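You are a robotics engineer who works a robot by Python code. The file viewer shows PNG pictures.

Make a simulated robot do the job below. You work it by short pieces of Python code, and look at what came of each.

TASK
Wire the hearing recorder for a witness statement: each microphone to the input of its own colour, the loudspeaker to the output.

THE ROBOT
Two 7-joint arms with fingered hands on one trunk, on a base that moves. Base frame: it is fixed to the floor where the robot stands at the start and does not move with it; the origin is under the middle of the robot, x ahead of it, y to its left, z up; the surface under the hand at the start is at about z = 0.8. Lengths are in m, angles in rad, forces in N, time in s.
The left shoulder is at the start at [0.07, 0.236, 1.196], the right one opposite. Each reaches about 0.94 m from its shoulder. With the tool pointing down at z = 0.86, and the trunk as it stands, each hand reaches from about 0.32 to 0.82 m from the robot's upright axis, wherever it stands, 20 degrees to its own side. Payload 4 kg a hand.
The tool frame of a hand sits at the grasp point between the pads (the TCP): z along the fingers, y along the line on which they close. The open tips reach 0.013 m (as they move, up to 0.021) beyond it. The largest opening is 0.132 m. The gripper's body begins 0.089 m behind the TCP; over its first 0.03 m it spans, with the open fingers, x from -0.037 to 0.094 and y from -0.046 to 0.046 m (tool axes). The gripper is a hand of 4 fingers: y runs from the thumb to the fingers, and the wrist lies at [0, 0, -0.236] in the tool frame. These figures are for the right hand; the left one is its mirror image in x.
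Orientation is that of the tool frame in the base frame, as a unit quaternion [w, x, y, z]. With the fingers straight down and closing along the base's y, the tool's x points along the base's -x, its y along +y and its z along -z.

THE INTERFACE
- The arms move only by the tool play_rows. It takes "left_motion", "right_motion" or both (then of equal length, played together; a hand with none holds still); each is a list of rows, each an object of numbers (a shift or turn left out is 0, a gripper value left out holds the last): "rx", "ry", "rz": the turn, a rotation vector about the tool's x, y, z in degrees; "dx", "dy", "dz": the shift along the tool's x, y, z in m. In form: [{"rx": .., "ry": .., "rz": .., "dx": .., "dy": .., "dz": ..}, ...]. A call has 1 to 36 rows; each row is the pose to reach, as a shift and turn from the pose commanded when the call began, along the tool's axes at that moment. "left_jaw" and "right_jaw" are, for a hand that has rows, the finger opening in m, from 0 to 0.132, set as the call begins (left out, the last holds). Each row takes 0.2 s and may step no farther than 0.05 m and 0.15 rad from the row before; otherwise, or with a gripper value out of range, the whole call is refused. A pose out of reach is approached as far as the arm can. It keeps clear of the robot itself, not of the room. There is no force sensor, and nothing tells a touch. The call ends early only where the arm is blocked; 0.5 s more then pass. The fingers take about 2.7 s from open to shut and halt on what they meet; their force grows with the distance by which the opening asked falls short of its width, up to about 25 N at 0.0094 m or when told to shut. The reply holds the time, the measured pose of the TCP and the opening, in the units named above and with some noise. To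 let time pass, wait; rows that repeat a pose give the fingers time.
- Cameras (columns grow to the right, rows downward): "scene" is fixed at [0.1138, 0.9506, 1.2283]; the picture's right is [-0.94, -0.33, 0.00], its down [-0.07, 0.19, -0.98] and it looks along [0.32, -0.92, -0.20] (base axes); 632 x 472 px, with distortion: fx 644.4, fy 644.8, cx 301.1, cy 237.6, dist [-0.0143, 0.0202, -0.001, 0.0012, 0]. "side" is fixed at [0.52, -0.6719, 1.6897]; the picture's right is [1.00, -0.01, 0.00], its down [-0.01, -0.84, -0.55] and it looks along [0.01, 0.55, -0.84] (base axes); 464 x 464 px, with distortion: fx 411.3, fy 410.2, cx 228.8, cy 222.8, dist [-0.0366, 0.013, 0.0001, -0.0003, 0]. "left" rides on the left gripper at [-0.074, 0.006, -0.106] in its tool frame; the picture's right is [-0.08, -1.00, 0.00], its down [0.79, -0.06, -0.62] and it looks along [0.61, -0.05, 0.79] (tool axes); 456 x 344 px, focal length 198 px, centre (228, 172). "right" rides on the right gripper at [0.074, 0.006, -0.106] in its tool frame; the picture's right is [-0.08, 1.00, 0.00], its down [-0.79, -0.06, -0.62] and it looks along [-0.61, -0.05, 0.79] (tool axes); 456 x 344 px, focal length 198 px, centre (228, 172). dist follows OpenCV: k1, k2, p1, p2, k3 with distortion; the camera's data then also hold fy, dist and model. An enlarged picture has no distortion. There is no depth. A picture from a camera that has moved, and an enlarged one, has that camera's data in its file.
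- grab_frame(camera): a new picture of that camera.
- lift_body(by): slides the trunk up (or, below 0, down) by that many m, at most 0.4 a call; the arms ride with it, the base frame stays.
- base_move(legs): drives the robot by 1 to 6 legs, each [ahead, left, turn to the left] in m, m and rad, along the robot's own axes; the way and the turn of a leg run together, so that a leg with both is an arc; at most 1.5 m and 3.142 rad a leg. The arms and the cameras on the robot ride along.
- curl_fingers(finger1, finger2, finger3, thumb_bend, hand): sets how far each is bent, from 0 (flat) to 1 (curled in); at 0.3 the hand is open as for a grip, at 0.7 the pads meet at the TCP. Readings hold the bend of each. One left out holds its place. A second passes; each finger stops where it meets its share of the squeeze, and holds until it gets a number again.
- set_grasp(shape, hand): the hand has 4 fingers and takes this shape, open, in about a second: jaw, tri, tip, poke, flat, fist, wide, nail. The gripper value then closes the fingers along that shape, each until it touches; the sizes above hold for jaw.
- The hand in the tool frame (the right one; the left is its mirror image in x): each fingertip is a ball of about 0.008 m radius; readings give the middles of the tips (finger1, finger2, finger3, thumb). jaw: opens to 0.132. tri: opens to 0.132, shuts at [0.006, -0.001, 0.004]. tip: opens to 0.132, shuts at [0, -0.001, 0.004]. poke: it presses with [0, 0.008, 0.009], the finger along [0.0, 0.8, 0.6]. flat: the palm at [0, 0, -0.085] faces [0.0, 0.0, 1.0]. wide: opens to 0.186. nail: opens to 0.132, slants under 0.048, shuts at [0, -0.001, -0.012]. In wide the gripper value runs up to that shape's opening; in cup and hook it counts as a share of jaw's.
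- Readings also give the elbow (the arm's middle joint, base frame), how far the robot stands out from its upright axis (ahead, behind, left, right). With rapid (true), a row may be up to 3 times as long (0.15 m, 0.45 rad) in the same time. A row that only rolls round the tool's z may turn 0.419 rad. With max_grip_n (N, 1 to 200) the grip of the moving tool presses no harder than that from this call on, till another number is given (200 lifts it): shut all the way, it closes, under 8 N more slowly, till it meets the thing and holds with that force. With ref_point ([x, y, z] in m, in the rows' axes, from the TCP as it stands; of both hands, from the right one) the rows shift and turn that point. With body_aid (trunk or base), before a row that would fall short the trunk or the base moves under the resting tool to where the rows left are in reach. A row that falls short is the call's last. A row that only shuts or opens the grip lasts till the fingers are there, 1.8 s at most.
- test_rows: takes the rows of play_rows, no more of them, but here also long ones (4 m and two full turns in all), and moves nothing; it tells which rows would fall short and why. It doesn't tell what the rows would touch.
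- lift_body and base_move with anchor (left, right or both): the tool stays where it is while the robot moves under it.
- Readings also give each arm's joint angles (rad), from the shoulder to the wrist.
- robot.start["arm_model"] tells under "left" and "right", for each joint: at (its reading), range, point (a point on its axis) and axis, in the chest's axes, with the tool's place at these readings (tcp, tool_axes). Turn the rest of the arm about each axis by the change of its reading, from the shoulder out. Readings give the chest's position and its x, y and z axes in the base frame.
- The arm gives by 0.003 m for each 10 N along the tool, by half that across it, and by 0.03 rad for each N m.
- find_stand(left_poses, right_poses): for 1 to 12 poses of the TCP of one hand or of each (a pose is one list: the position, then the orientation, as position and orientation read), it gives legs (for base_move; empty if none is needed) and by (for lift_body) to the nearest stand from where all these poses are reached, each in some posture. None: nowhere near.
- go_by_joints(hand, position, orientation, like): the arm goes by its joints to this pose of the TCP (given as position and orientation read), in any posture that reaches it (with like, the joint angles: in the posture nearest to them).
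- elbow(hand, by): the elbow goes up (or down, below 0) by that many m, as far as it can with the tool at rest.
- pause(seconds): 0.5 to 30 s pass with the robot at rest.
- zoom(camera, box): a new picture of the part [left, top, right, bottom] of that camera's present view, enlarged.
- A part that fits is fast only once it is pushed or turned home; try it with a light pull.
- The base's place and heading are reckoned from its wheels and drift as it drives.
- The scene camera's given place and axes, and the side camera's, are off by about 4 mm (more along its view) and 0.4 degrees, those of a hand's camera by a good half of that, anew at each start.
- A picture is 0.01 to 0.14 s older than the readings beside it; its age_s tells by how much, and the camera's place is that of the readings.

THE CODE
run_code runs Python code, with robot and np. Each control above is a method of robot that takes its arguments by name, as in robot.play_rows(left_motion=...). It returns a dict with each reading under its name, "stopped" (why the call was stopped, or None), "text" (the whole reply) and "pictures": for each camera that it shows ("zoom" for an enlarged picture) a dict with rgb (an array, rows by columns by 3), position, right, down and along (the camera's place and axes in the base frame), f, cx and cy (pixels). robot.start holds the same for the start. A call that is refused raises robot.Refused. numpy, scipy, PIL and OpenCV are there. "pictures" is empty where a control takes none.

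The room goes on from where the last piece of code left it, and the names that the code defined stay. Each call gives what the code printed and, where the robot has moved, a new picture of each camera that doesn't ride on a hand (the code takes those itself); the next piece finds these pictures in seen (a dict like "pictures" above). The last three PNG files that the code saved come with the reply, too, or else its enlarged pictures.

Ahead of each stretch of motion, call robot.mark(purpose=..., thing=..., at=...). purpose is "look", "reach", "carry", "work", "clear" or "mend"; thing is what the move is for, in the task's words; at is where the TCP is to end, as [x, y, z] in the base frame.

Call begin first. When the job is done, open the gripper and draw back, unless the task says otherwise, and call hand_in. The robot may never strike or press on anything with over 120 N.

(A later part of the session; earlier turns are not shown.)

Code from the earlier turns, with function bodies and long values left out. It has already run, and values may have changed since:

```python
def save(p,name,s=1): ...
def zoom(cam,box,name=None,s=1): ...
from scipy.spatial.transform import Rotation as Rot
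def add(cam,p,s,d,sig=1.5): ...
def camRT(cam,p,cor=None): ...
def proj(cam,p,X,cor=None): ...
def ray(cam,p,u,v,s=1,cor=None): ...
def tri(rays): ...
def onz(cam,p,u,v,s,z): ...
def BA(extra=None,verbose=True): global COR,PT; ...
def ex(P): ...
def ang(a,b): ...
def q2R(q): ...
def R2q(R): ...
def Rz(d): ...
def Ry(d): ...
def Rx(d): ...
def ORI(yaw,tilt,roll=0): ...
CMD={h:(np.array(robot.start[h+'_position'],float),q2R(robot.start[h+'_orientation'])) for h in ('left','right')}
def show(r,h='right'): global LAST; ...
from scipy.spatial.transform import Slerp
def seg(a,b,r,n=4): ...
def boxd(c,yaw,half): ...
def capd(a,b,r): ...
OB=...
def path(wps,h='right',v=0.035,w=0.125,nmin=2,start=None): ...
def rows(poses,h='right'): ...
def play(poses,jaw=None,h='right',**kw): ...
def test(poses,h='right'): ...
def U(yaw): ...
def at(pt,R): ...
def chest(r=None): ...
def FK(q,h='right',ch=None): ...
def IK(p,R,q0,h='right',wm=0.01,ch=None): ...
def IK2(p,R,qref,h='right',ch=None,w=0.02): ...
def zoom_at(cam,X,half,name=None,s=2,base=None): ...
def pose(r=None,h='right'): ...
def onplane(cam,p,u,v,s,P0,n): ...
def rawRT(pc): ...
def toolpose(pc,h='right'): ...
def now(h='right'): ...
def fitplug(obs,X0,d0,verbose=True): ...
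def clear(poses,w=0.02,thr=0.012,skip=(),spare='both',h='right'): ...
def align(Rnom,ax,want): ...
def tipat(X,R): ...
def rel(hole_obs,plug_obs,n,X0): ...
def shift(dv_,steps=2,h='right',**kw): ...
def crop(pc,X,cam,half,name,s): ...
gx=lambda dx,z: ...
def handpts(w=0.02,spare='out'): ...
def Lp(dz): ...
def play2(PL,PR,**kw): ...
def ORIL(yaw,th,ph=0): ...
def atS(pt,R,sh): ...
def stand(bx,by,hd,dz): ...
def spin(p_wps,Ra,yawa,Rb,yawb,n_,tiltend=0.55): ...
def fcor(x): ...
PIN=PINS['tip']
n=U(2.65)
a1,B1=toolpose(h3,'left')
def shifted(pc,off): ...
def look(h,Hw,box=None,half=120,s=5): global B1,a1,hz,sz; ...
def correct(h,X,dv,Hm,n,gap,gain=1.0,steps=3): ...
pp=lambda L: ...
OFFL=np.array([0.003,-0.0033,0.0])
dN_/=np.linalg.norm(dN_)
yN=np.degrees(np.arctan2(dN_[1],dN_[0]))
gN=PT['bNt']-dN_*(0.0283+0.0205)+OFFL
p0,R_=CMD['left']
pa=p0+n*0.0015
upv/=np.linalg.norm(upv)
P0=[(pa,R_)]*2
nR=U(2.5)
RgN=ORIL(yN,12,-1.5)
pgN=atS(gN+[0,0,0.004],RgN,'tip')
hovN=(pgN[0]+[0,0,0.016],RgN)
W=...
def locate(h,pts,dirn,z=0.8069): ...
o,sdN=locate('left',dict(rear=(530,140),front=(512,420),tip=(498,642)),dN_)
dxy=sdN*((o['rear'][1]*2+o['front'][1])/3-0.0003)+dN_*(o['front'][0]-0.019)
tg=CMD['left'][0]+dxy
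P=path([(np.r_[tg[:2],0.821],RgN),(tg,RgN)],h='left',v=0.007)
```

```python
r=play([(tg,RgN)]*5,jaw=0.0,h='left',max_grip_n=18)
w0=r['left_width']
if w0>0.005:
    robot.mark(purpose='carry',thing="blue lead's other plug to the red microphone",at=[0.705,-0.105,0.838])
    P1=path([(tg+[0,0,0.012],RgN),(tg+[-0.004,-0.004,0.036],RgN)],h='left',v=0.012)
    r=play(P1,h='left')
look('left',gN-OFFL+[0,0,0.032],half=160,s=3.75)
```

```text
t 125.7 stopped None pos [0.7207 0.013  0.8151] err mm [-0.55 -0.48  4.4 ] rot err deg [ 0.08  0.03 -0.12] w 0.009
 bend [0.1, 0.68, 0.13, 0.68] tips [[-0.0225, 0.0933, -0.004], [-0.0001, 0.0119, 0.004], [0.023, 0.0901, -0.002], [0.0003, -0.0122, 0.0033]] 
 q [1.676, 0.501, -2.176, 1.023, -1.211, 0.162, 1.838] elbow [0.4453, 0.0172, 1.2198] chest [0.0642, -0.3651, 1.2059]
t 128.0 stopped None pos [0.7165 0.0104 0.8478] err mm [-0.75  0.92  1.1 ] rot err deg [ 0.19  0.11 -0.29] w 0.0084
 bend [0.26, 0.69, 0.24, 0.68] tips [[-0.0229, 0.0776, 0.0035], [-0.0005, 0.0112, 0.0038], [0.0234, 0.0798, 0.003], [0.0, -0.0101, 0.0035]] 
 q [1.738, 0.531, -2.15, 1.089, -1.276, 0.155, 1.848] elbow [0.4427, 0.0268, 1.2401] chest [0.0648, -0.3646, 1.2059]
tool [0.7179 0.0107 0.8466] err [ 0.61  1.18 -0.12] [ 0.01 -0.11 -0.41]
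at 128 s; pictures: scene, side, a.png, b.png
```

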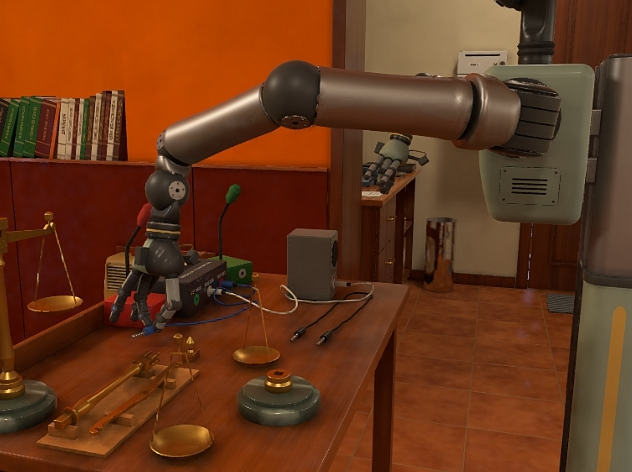

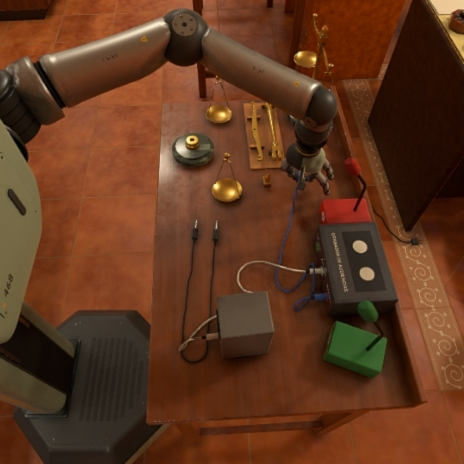

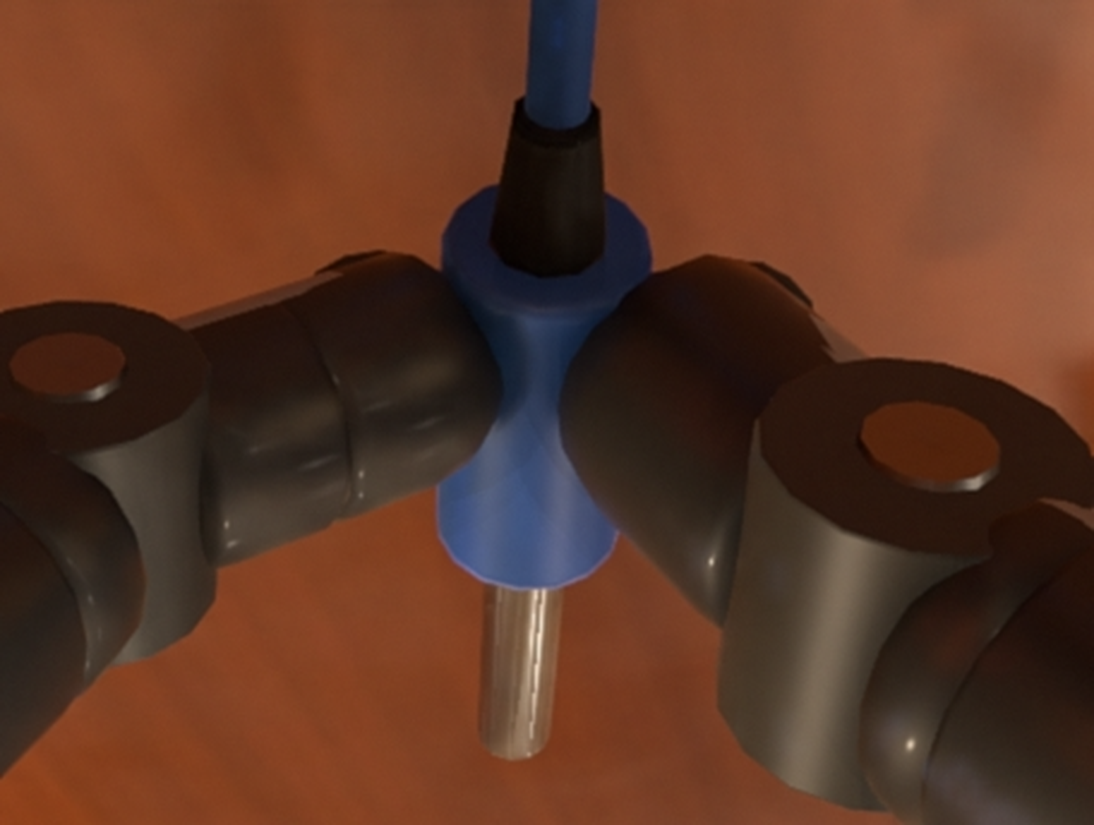

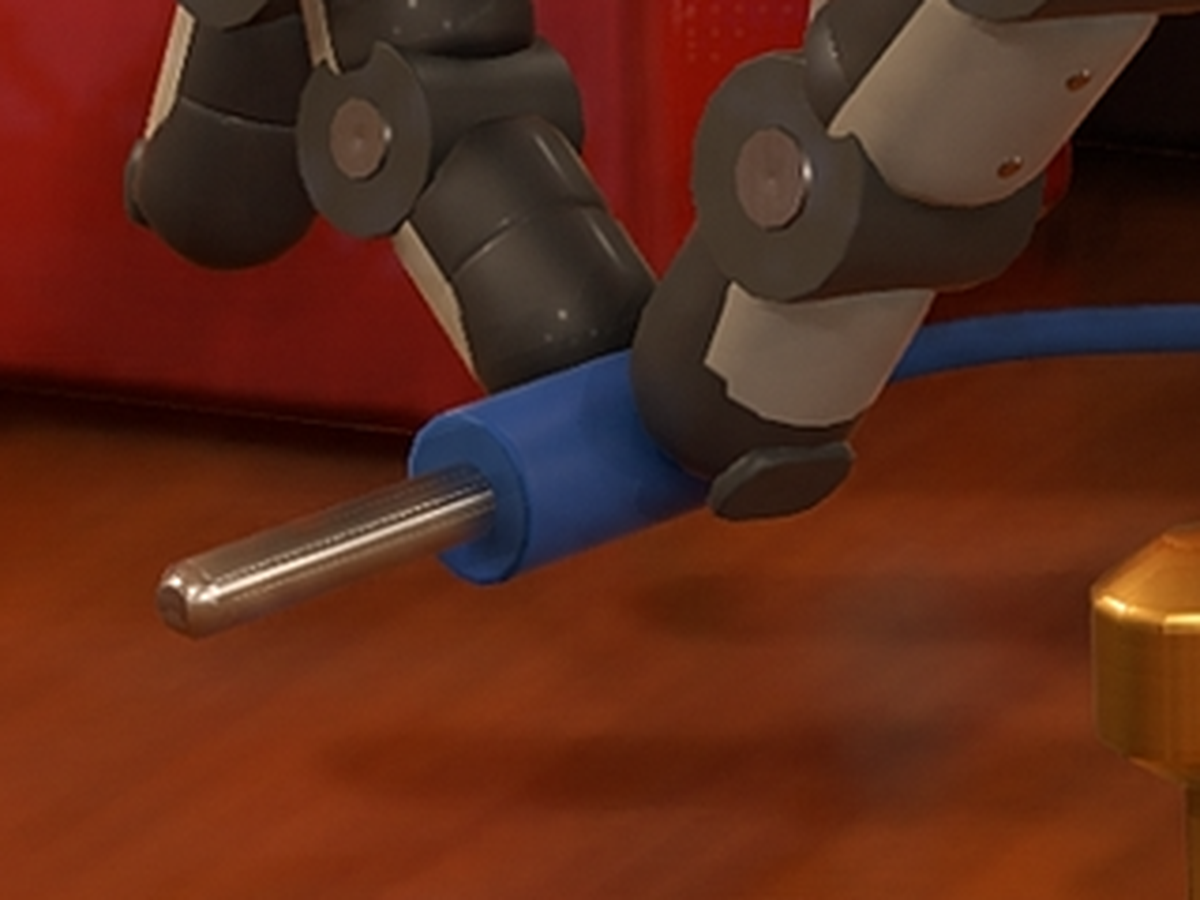

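```python
TIP=np.array([0.0485,0.0002,0.0210]); AX=np.array([0.9776,-0.018,0.21]); AX/=np.linalg.norm(AX)
Hh=PT['mR']+OFFL
Ri=align(ORIL(2.5,12,45),AX,nR); pre=tipat(Hh-nR*0.009,Ri)
W=[(np.array([0.70,-0.02,0.875]),ORIL(55,12,10)),(np.array([0.688,-0.075,0.875]),ORIL(22,12,32)),(pre[0]+[-0.008,0.002,0.012],Ri),pre]
P2=path(W,h='left',v=0.030,w=0.105)
print(len(P2),clear(P2,w=0.008,thr=0.02,h='left'))
tips=np.array([p+R@TIP for p,R in P2]); print('pin to mic',OB['rm'](tips).min())
res=robot.test_rows(left_motion=rows(P2,'left')); print(res['text'][:200])
```

```text
16 {('th', 'table'): (0.0166, 15), ('f1', 'rm'): (0.0029, 1), ('f3', 'rec'): (0.0125, 15)}
pin to mic 0.006172040782562095
every row is in reach
left fingertips at the last pose, as now bent (base frame): [[0.685, -0.161, 0.889], [0.707, -0.11, 0.845], [0.73, -0.154, 0.898], [0.707, -0.095, 0.83]]
at 128 s; pictures: scene, side
```

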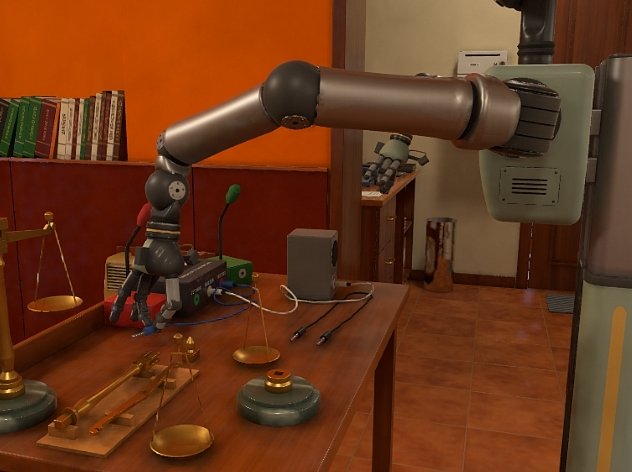

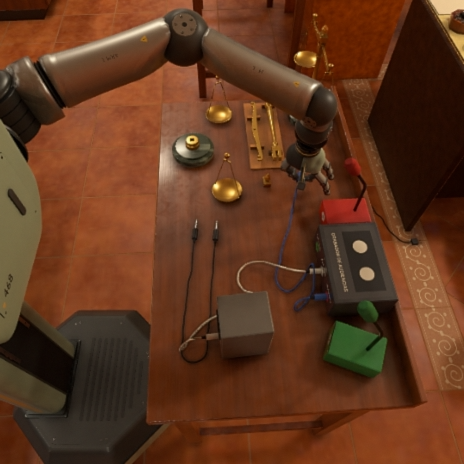

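```python
W=[(np.array([0.705,0.0,0.872]),ORIL(67,12,4)),(np.array([0.69,-0.035,0.88]),ORIL(47,12,16)),(np.array([0.686,-0.078,0.872]),ORIL(20,12,34)),(pre[0]+[-0.008,0.002,0.012],Ri),pre]
P2=path(W,h='left',v=0.030,w=0.105)
c=clear(P2,w=0.008,thr=0.02,h='left'); print(len(P2),c)
assert min(v[0] for v in c.values())>0.008
r=play(P2,h='left')
look('left',PT['mR']-nR*0.02,box=[171,124,281,207],half=140,s=4.25); dz=zoom_at('side',PT['mR']-nR*0.01,39,'c.png',2)
```

```text
16 {('th', 'table'): (0.0166, 15), ('f1', 'rm'): (0.0102, 0), ('f3', 'rec'): (0.0125, 15)}
t 131.7 stopped None pos [ 0.7067 -0.0987  0.839 ] err mm [-0.25  1.44  0.61] rot err deg [ 0.16  0.05 -0.27] w 0.0082
 bend [0.26, 0.69, 0.24, 0.69] tips [[-0.0229, 0.0776, 0.0035], [0.0004, 0.0102, 0.004], [0.0234, 0.0798, 0.003], [0.0, -0.0101, 0.0035]] 
 q [1.592, 0.948, -2.1, 1.356, -0.391, 0.637, 0.813] elbow [0.3588, 0.1415, 1.1932] chest [0.0644, -0.3636, 1.2058]
tool [ 0.7074 -0.0998  0.8381] err [ 0.44  0.35 -0.33] [ 0.16 -0.   -0.26]
at 132 s; pictures: scene, side, a.png, b.png, c.png
```

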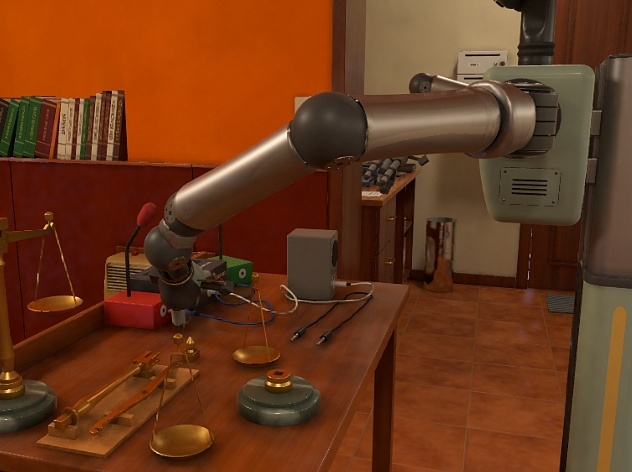

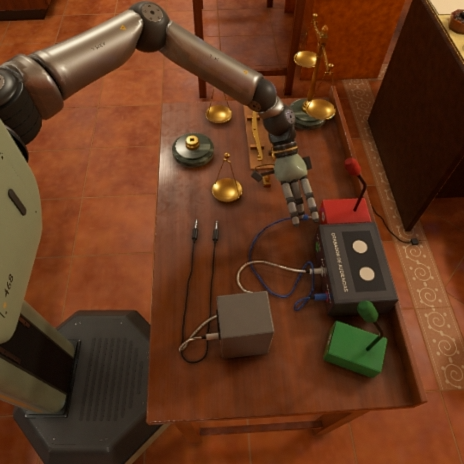

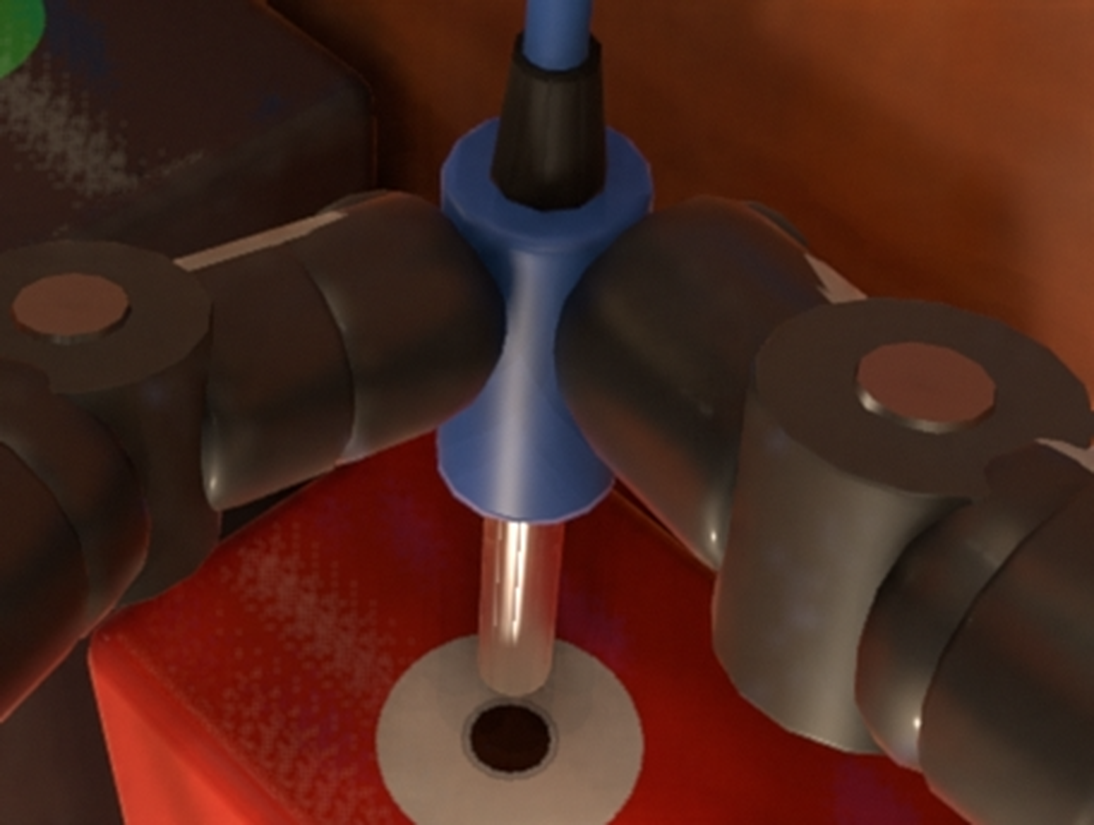

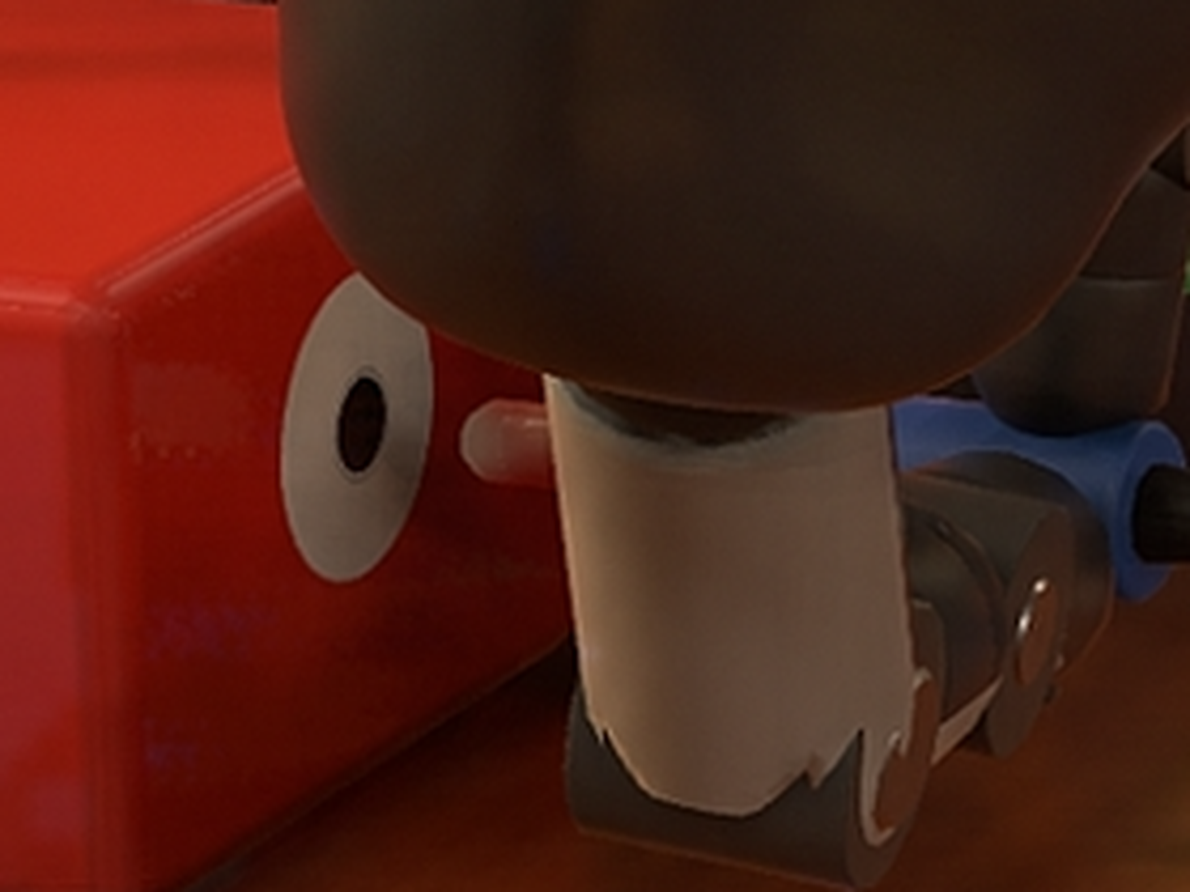

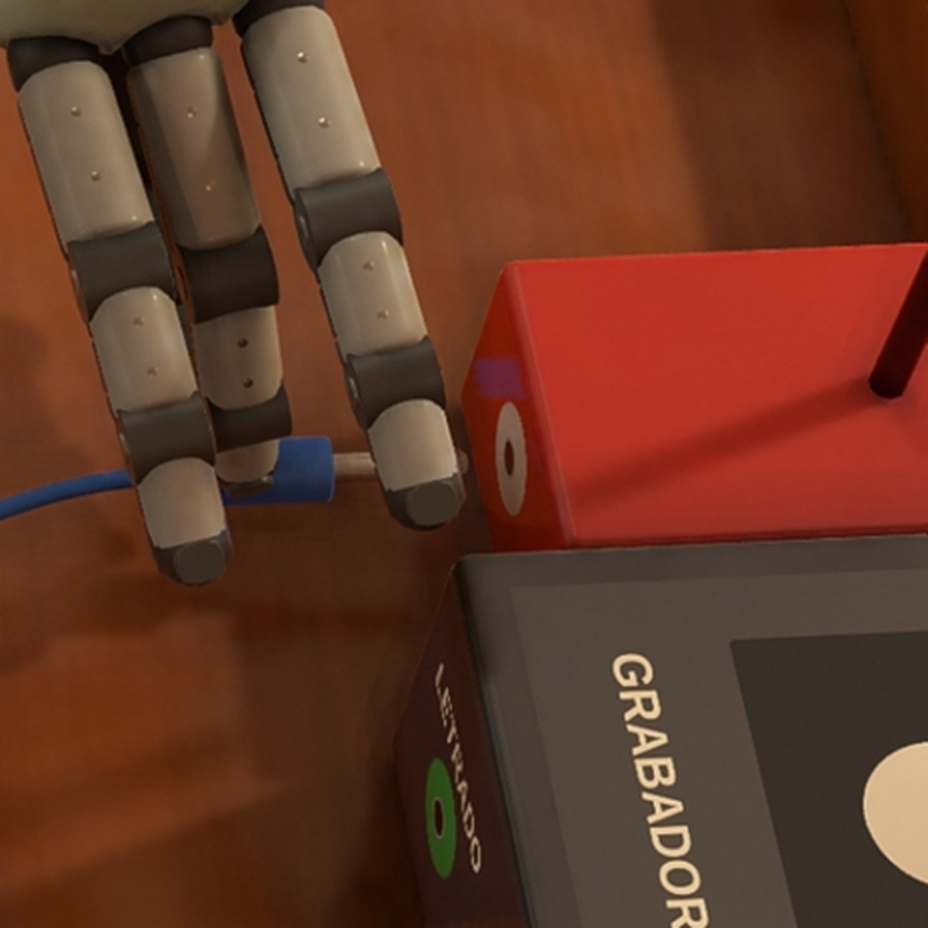

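```python
szo=shifted(sz,OFFL); dzo=shifted(dz,OFFL)
Hm,X,dv=rel([('left',hz,510,737,2.4),('scene',szo,361,424,4.25),('side',dzo,509,458,2)],
  [('left',hz,2.4,0.0594,547,184,3),('left',hz,2.4,0.030,526,455,5),('left',hz,2.4,0.001,515,670,4),
   ('scene',szo,4.25,0.001,474,439,3),('scene',szo,4.25,0.0594,1153,512,5),('side',dzo,2,0.0,468,462,3),('side',dzo,2,0.030,331,468,2)],nR,Hh-nR*0.009)
print('TIP',B1.T@(X-a1),'AX',B1.T@dv)
```

```text
hole [ 0.7679 -0.1054  0.8318] [0.04 0.22 0.21]
tip [ 0.7598 -0.1066  0.8311] yaw,pitch [ 1.09 -0.82] res [ 0.3 -1.   0.3  1.8 -0.7 -0.1 -0.1  0.5 -0.1 -0.8  0.9  1.  -0.5 -0.5]
tip - hole mm: along -8.23 left -0.89 up -0.70
TIP [0.0486 0.0004 0.0219] AX [ 0.9722 -0.0139  0.2338]
at 132 s; pictures: none, as the robot has not moved
```

```python
robot.mark(purpose='work',thing="blue lead's plug into the red microphone",at=[float(x) for x in tipat(Hm+nR*0.03,Ri)[0]])
q_=correct('left',X,dv,Hm,nR,0.002,gain=0.7)
r=play(path([q_],h='left',v=0.004),h='left')
look('left',PT['mR']-nR*0.02,box=[171,124,281,207],half=140,s=4.25); dz=zoom_at('side',PT['mR']-nR*0.01,39,'c.png',2)
```

```text
t 132.7 stopped None pos [ 0.7122 -0.1     0.8378] err mm [-0.76 -0.11 -0.77] rot err deg [-0.07 -0.2  -0.2 ] w 0.0082
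 bend [0.26, 0.69, 0.24, 0.69] tips [[-0.0229, 0.0776, 0.0035], [0.0004, 0.0102, 0.004], [0.0234, 0.0798, 0.003], [0.0, -0.0101, 0.0035]] 
 q [1.614, 0.941, -2.136, 1.358, -0.346, 0.628, 0.846] elbow [0.3592, 0.134, 1.1958] chest [0.0642, -0.3641, 1.2026]
tool [ 0.7129 -0.101   0.839 ] err [-0.03 -1.09  0.45] [ 0.01 -0.15 -0.39]
at 133 s; pictures: scene, side, a.png, b.png, c.png
```

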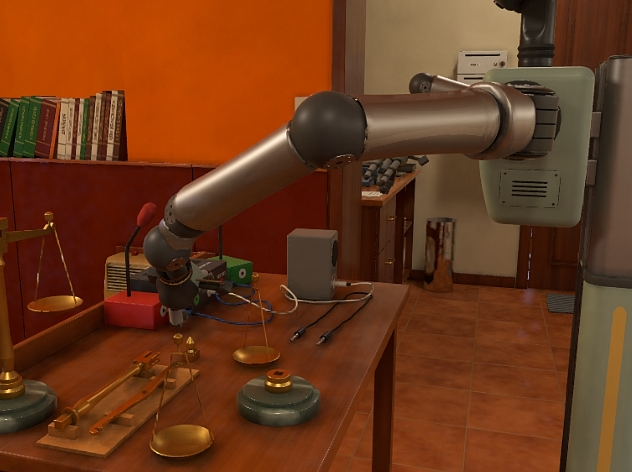

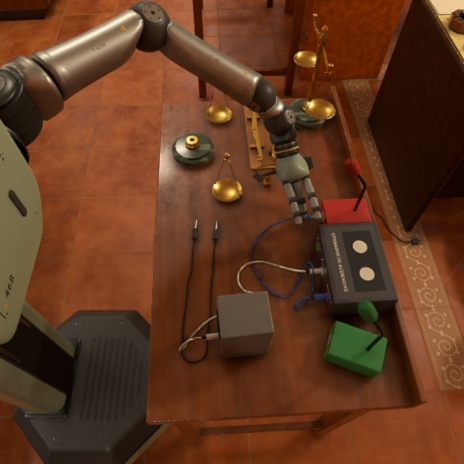

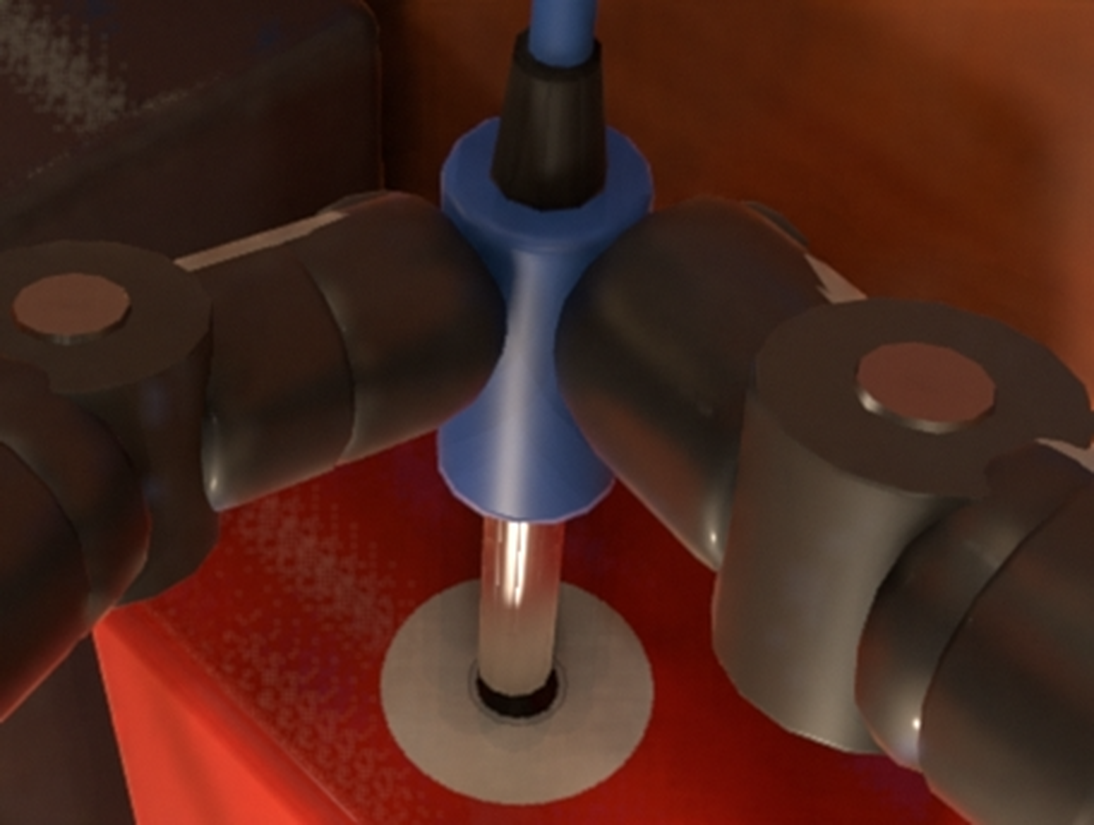

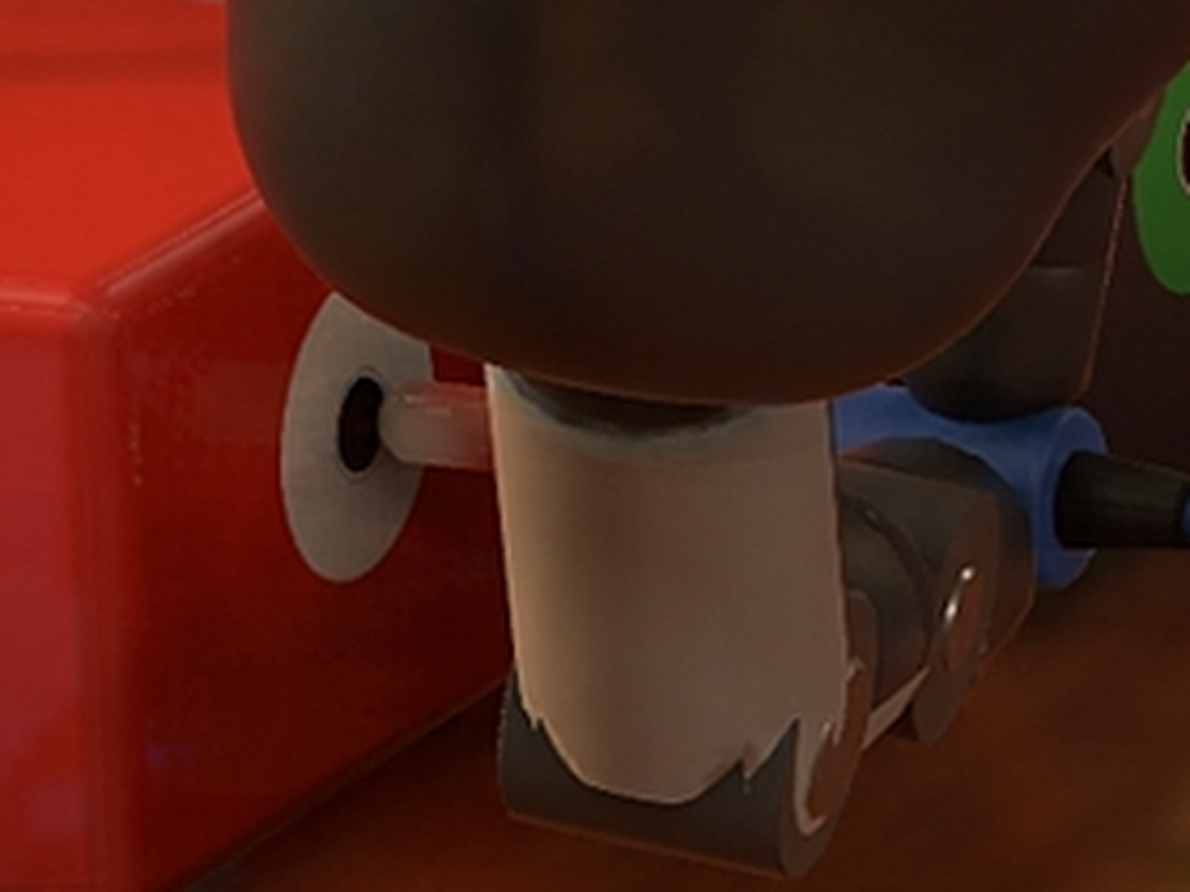

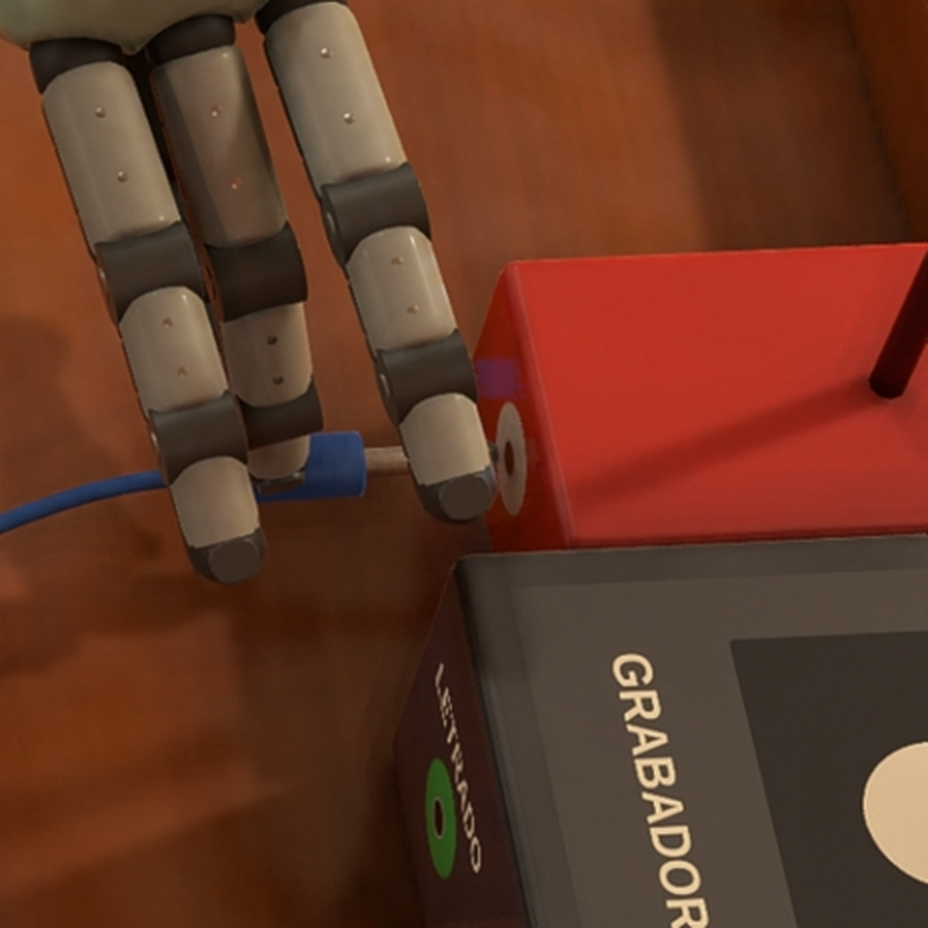

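```python
p0,R_=CMD['left']
r=play(path([(p0+nR*0.006+[0,0,-0.0003],R_),(p0+nR*0.030+[0,0,-0.0003],R_)],h='left',v=0.004),h='left')
look('left',PT['mR']-nR*0.02,box=[171,124,281,207],half=140,s=4.25); dz=zoom_at('side',PT['mR']+nR*0.04,50,'c.png',2)
```

```text
t 135.0 stopped None pos [ 0.7401 -0.096   0.8416] err mm [-2.83  2.58  3.33] rot err deg [-0.07 -0.03 -0.39] w 0.0071
 bend [0.26, 0.71, 0.26, 0.7] tips [[-0.0224, 0.0789, 0.003], [0.0, 0.0081, 0.0035], [0.0231, 0.0789, 0.0029], [0.0011, -0.0057, 0.0011]] 
 q [1.587, 0.86, -2.119, 1.211, -0.349, 0.707, 0.85] elbow [0.3792, 0.1211, 1.19] chest [0.0635, -0.3632, 1.2018]
tool [ 0.7406 -0.0966  0.8415] err [-2.31  2.02  3.22] [-0.12 -0.06 -0.29]
at 135 s; pictures: scene, side, a.png, b.png, c.png
```

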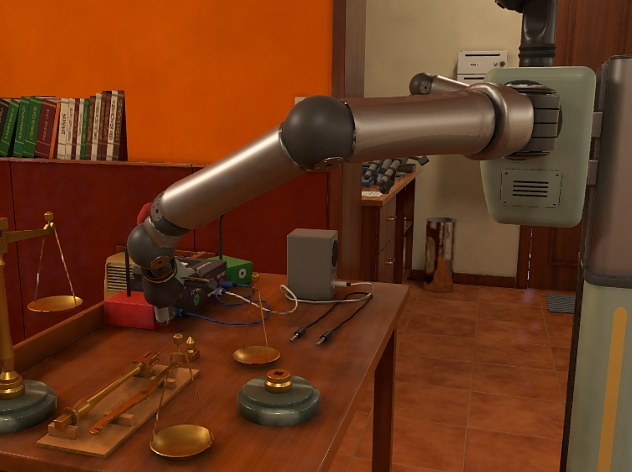

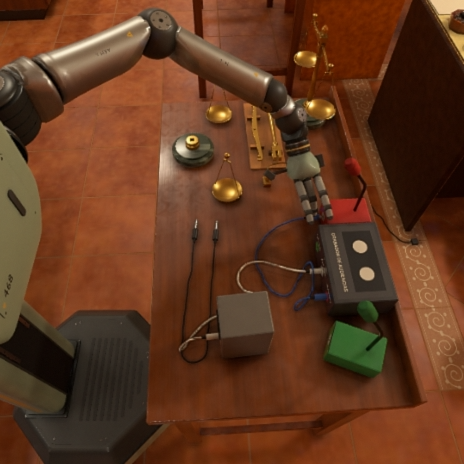

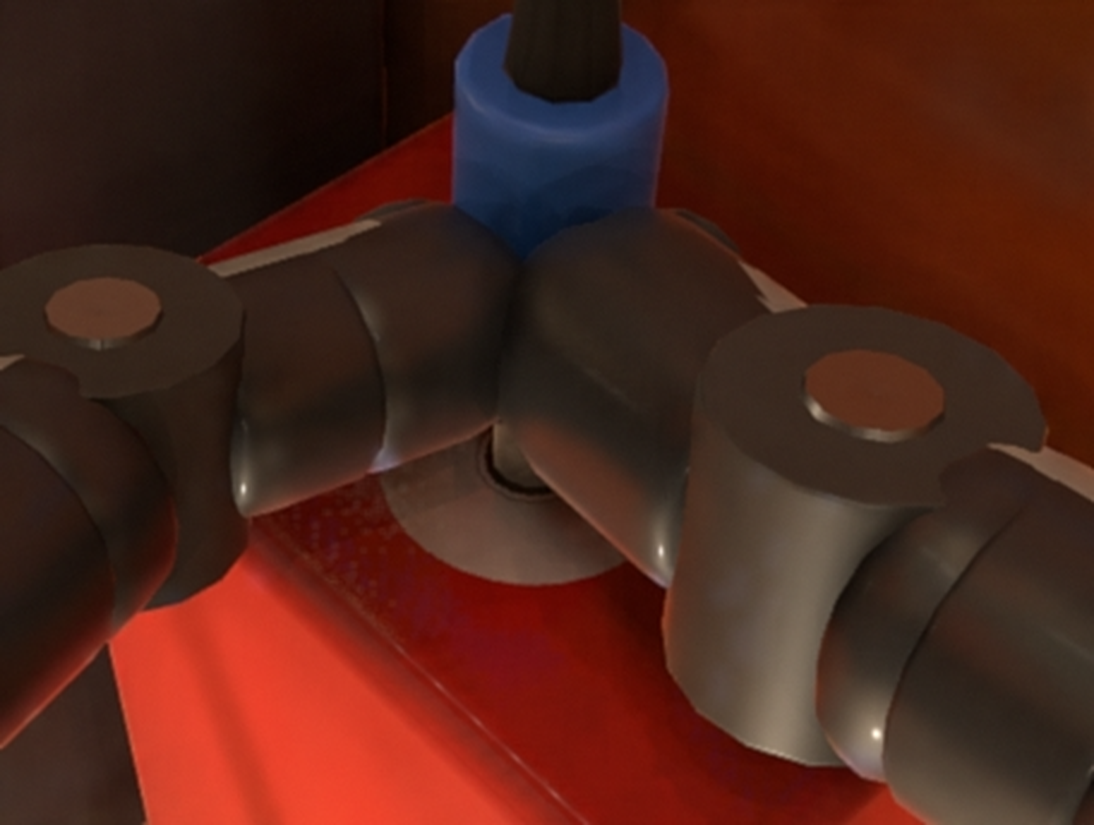

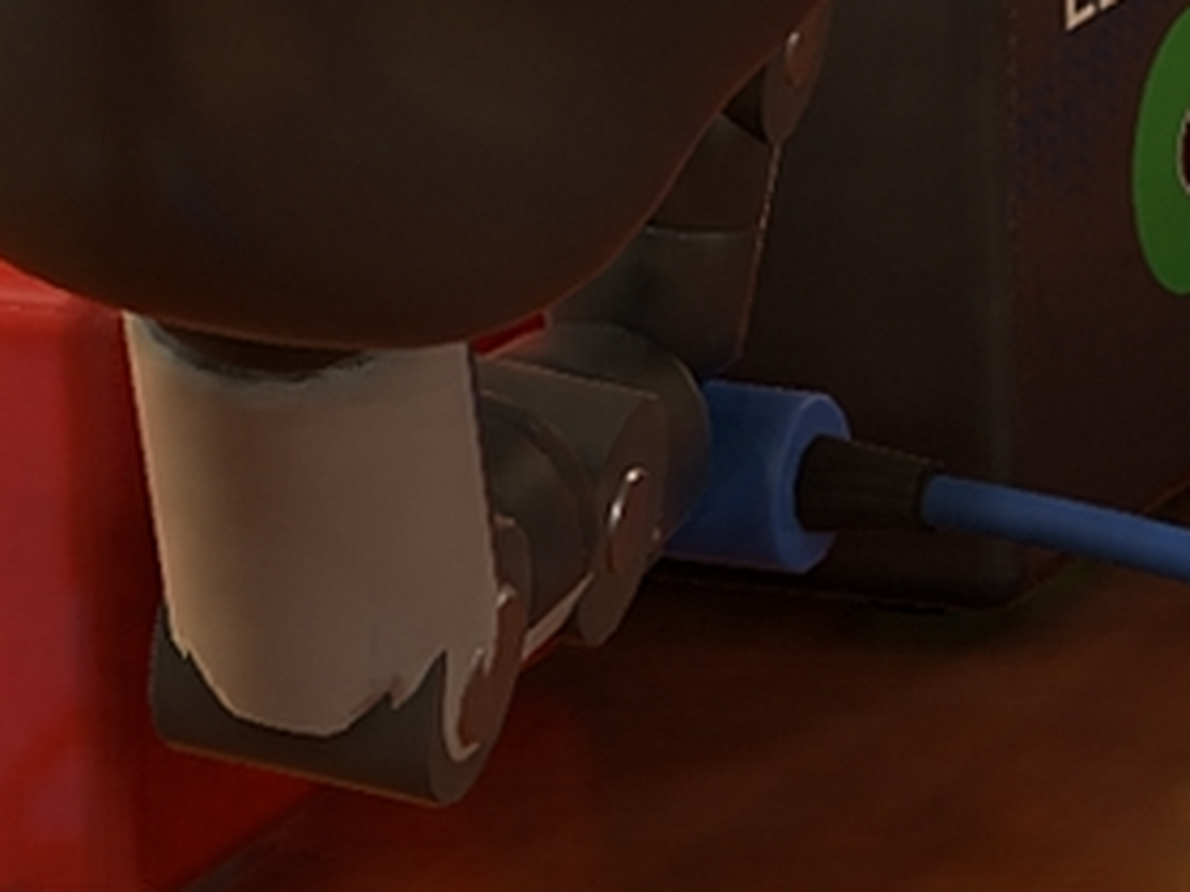

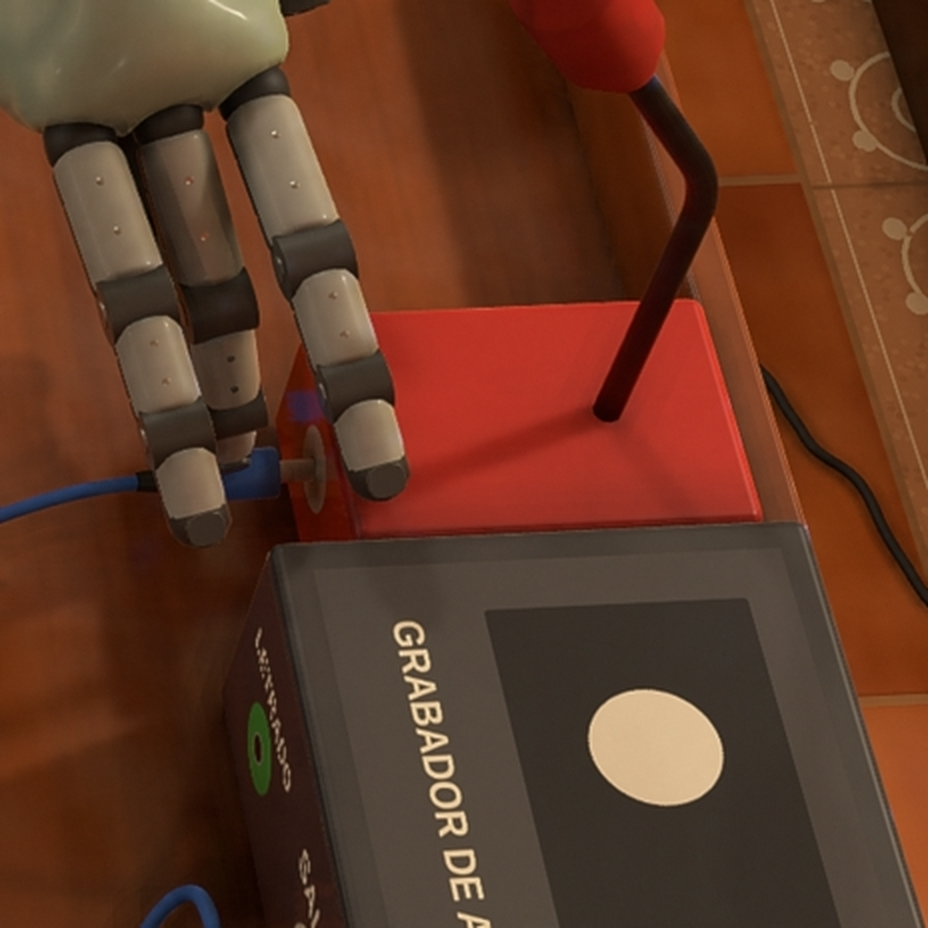

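```python
Ri2=align(ORIL(2.5,9,49),np.array([np.cos(np.radians(9)),0,np.sin(np.radians(9))]),nR)
AXP=np.array([0,0.0,0.0038])     # where the plug's axis is to pass, tool frame
gp=Hm+nR*0.0005-nR*0.0305
reg=(gp-Ri2@AXP,Ri2)
print(reg[0],CMD['left'][0])
pv=Ri2[:,2]-nR*(Ri2[:,2]@nR); pv/=np.linalg.norm(pv)
wsh=lambda L:[(p-OFFL,R) for p,R in L]
print(clear(wsh([reg]),w=0.022,thr=0.012,h='left')); print(clear(wsh([(reg[0]+nR*0.011,Ri2)]),w=0.008,thr=0.012,h='left')); print(clear(wsh([(reg[0]+nR*0.018,Ri2)]),w=0.008,thr=0.012,h='left',skip=('rm',)))
```

```text
[ 0.7373 -0.1039  0.8343] [ 0.7429 -0.0986  0.8383]
{('th', 'table'): (0.0067, 0), ('f3', 'rec'): (0.0103, 0)}
{('f2', 'rm'): (0.0105, 0), ('th', 'table'): (0.012, 0), ('th', 'rm'): (0.0095, 0), ('f1', 'rec'): (0.0102, 0), ('f3', 'rec'): (0.0103, 0)}
{('th', 'table'): (0.012, 0), ('f1', 'rec'): (0.0064, 0), ('f3', 'rec'): (0.0103, 0)}
at 135 s; pictures: none, as the robot has not moved
```

```python
robot.mark(purpose='mend',thing="blue lead's plug in the red microphone",at=[float(x) for x in reg[0]])
p0,R_=CMD['left']
mid=(reg[0]-pv*0.010,Ri2)
sl=Slerp([0,1],Rot.from_matrix([R_,Ri2]))
P=[(p0-pv*0.003-nR*0.002,R_),(p0-pv*0.004-nR*0.003,sl(0.3).as_matrix()),((p0+mid[0])/2-pv*0.002,sl(0.7).as_matrix()),mid,(reg[0]-pv*0.006,Ri2),(reg[0]-pv*0.002,Ri2),reg]
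r=play(P,jaw=0.023,h='left')
look('left',PT['mR']-nR*0.02,box=[171,114,281,197],half=140,s=4.25); dz=zoom_at('side',PT['mR']-nR*0.01,39,'c.png',2)
```

```text
t 136.9 stopped None pos [ 0.7358 -0.1022  0.8346] err mm [-1.45  1.68  0.33] rot err deg [ 0.36 -0.36 -0.1 ] w 0.0224
 bend [0.02, 0.63, 0.01, 0.63] tips [[-0.0218, 0.1024, -0.0123], [0.0006, 0.0207, 0.0051], [0.0232, 0.1016, -0.0121], [0.0002, -0.0206, 0.0036]] 
 q [1.538, 0.824, -2.1, 1.122, -0.34, 0.834, 0.857] elbow [0.3855, 0.1072, 1.1772] chest [0.0647, -0.3633, 1.202]
tool [ 0.7369 -0.1039  0.835 ] err [-0.39  0.01  0.68] [ 0.26 -0.37 -0.07]
at 137 s; pictures: scene, side, a.png, b.png, c.png
```

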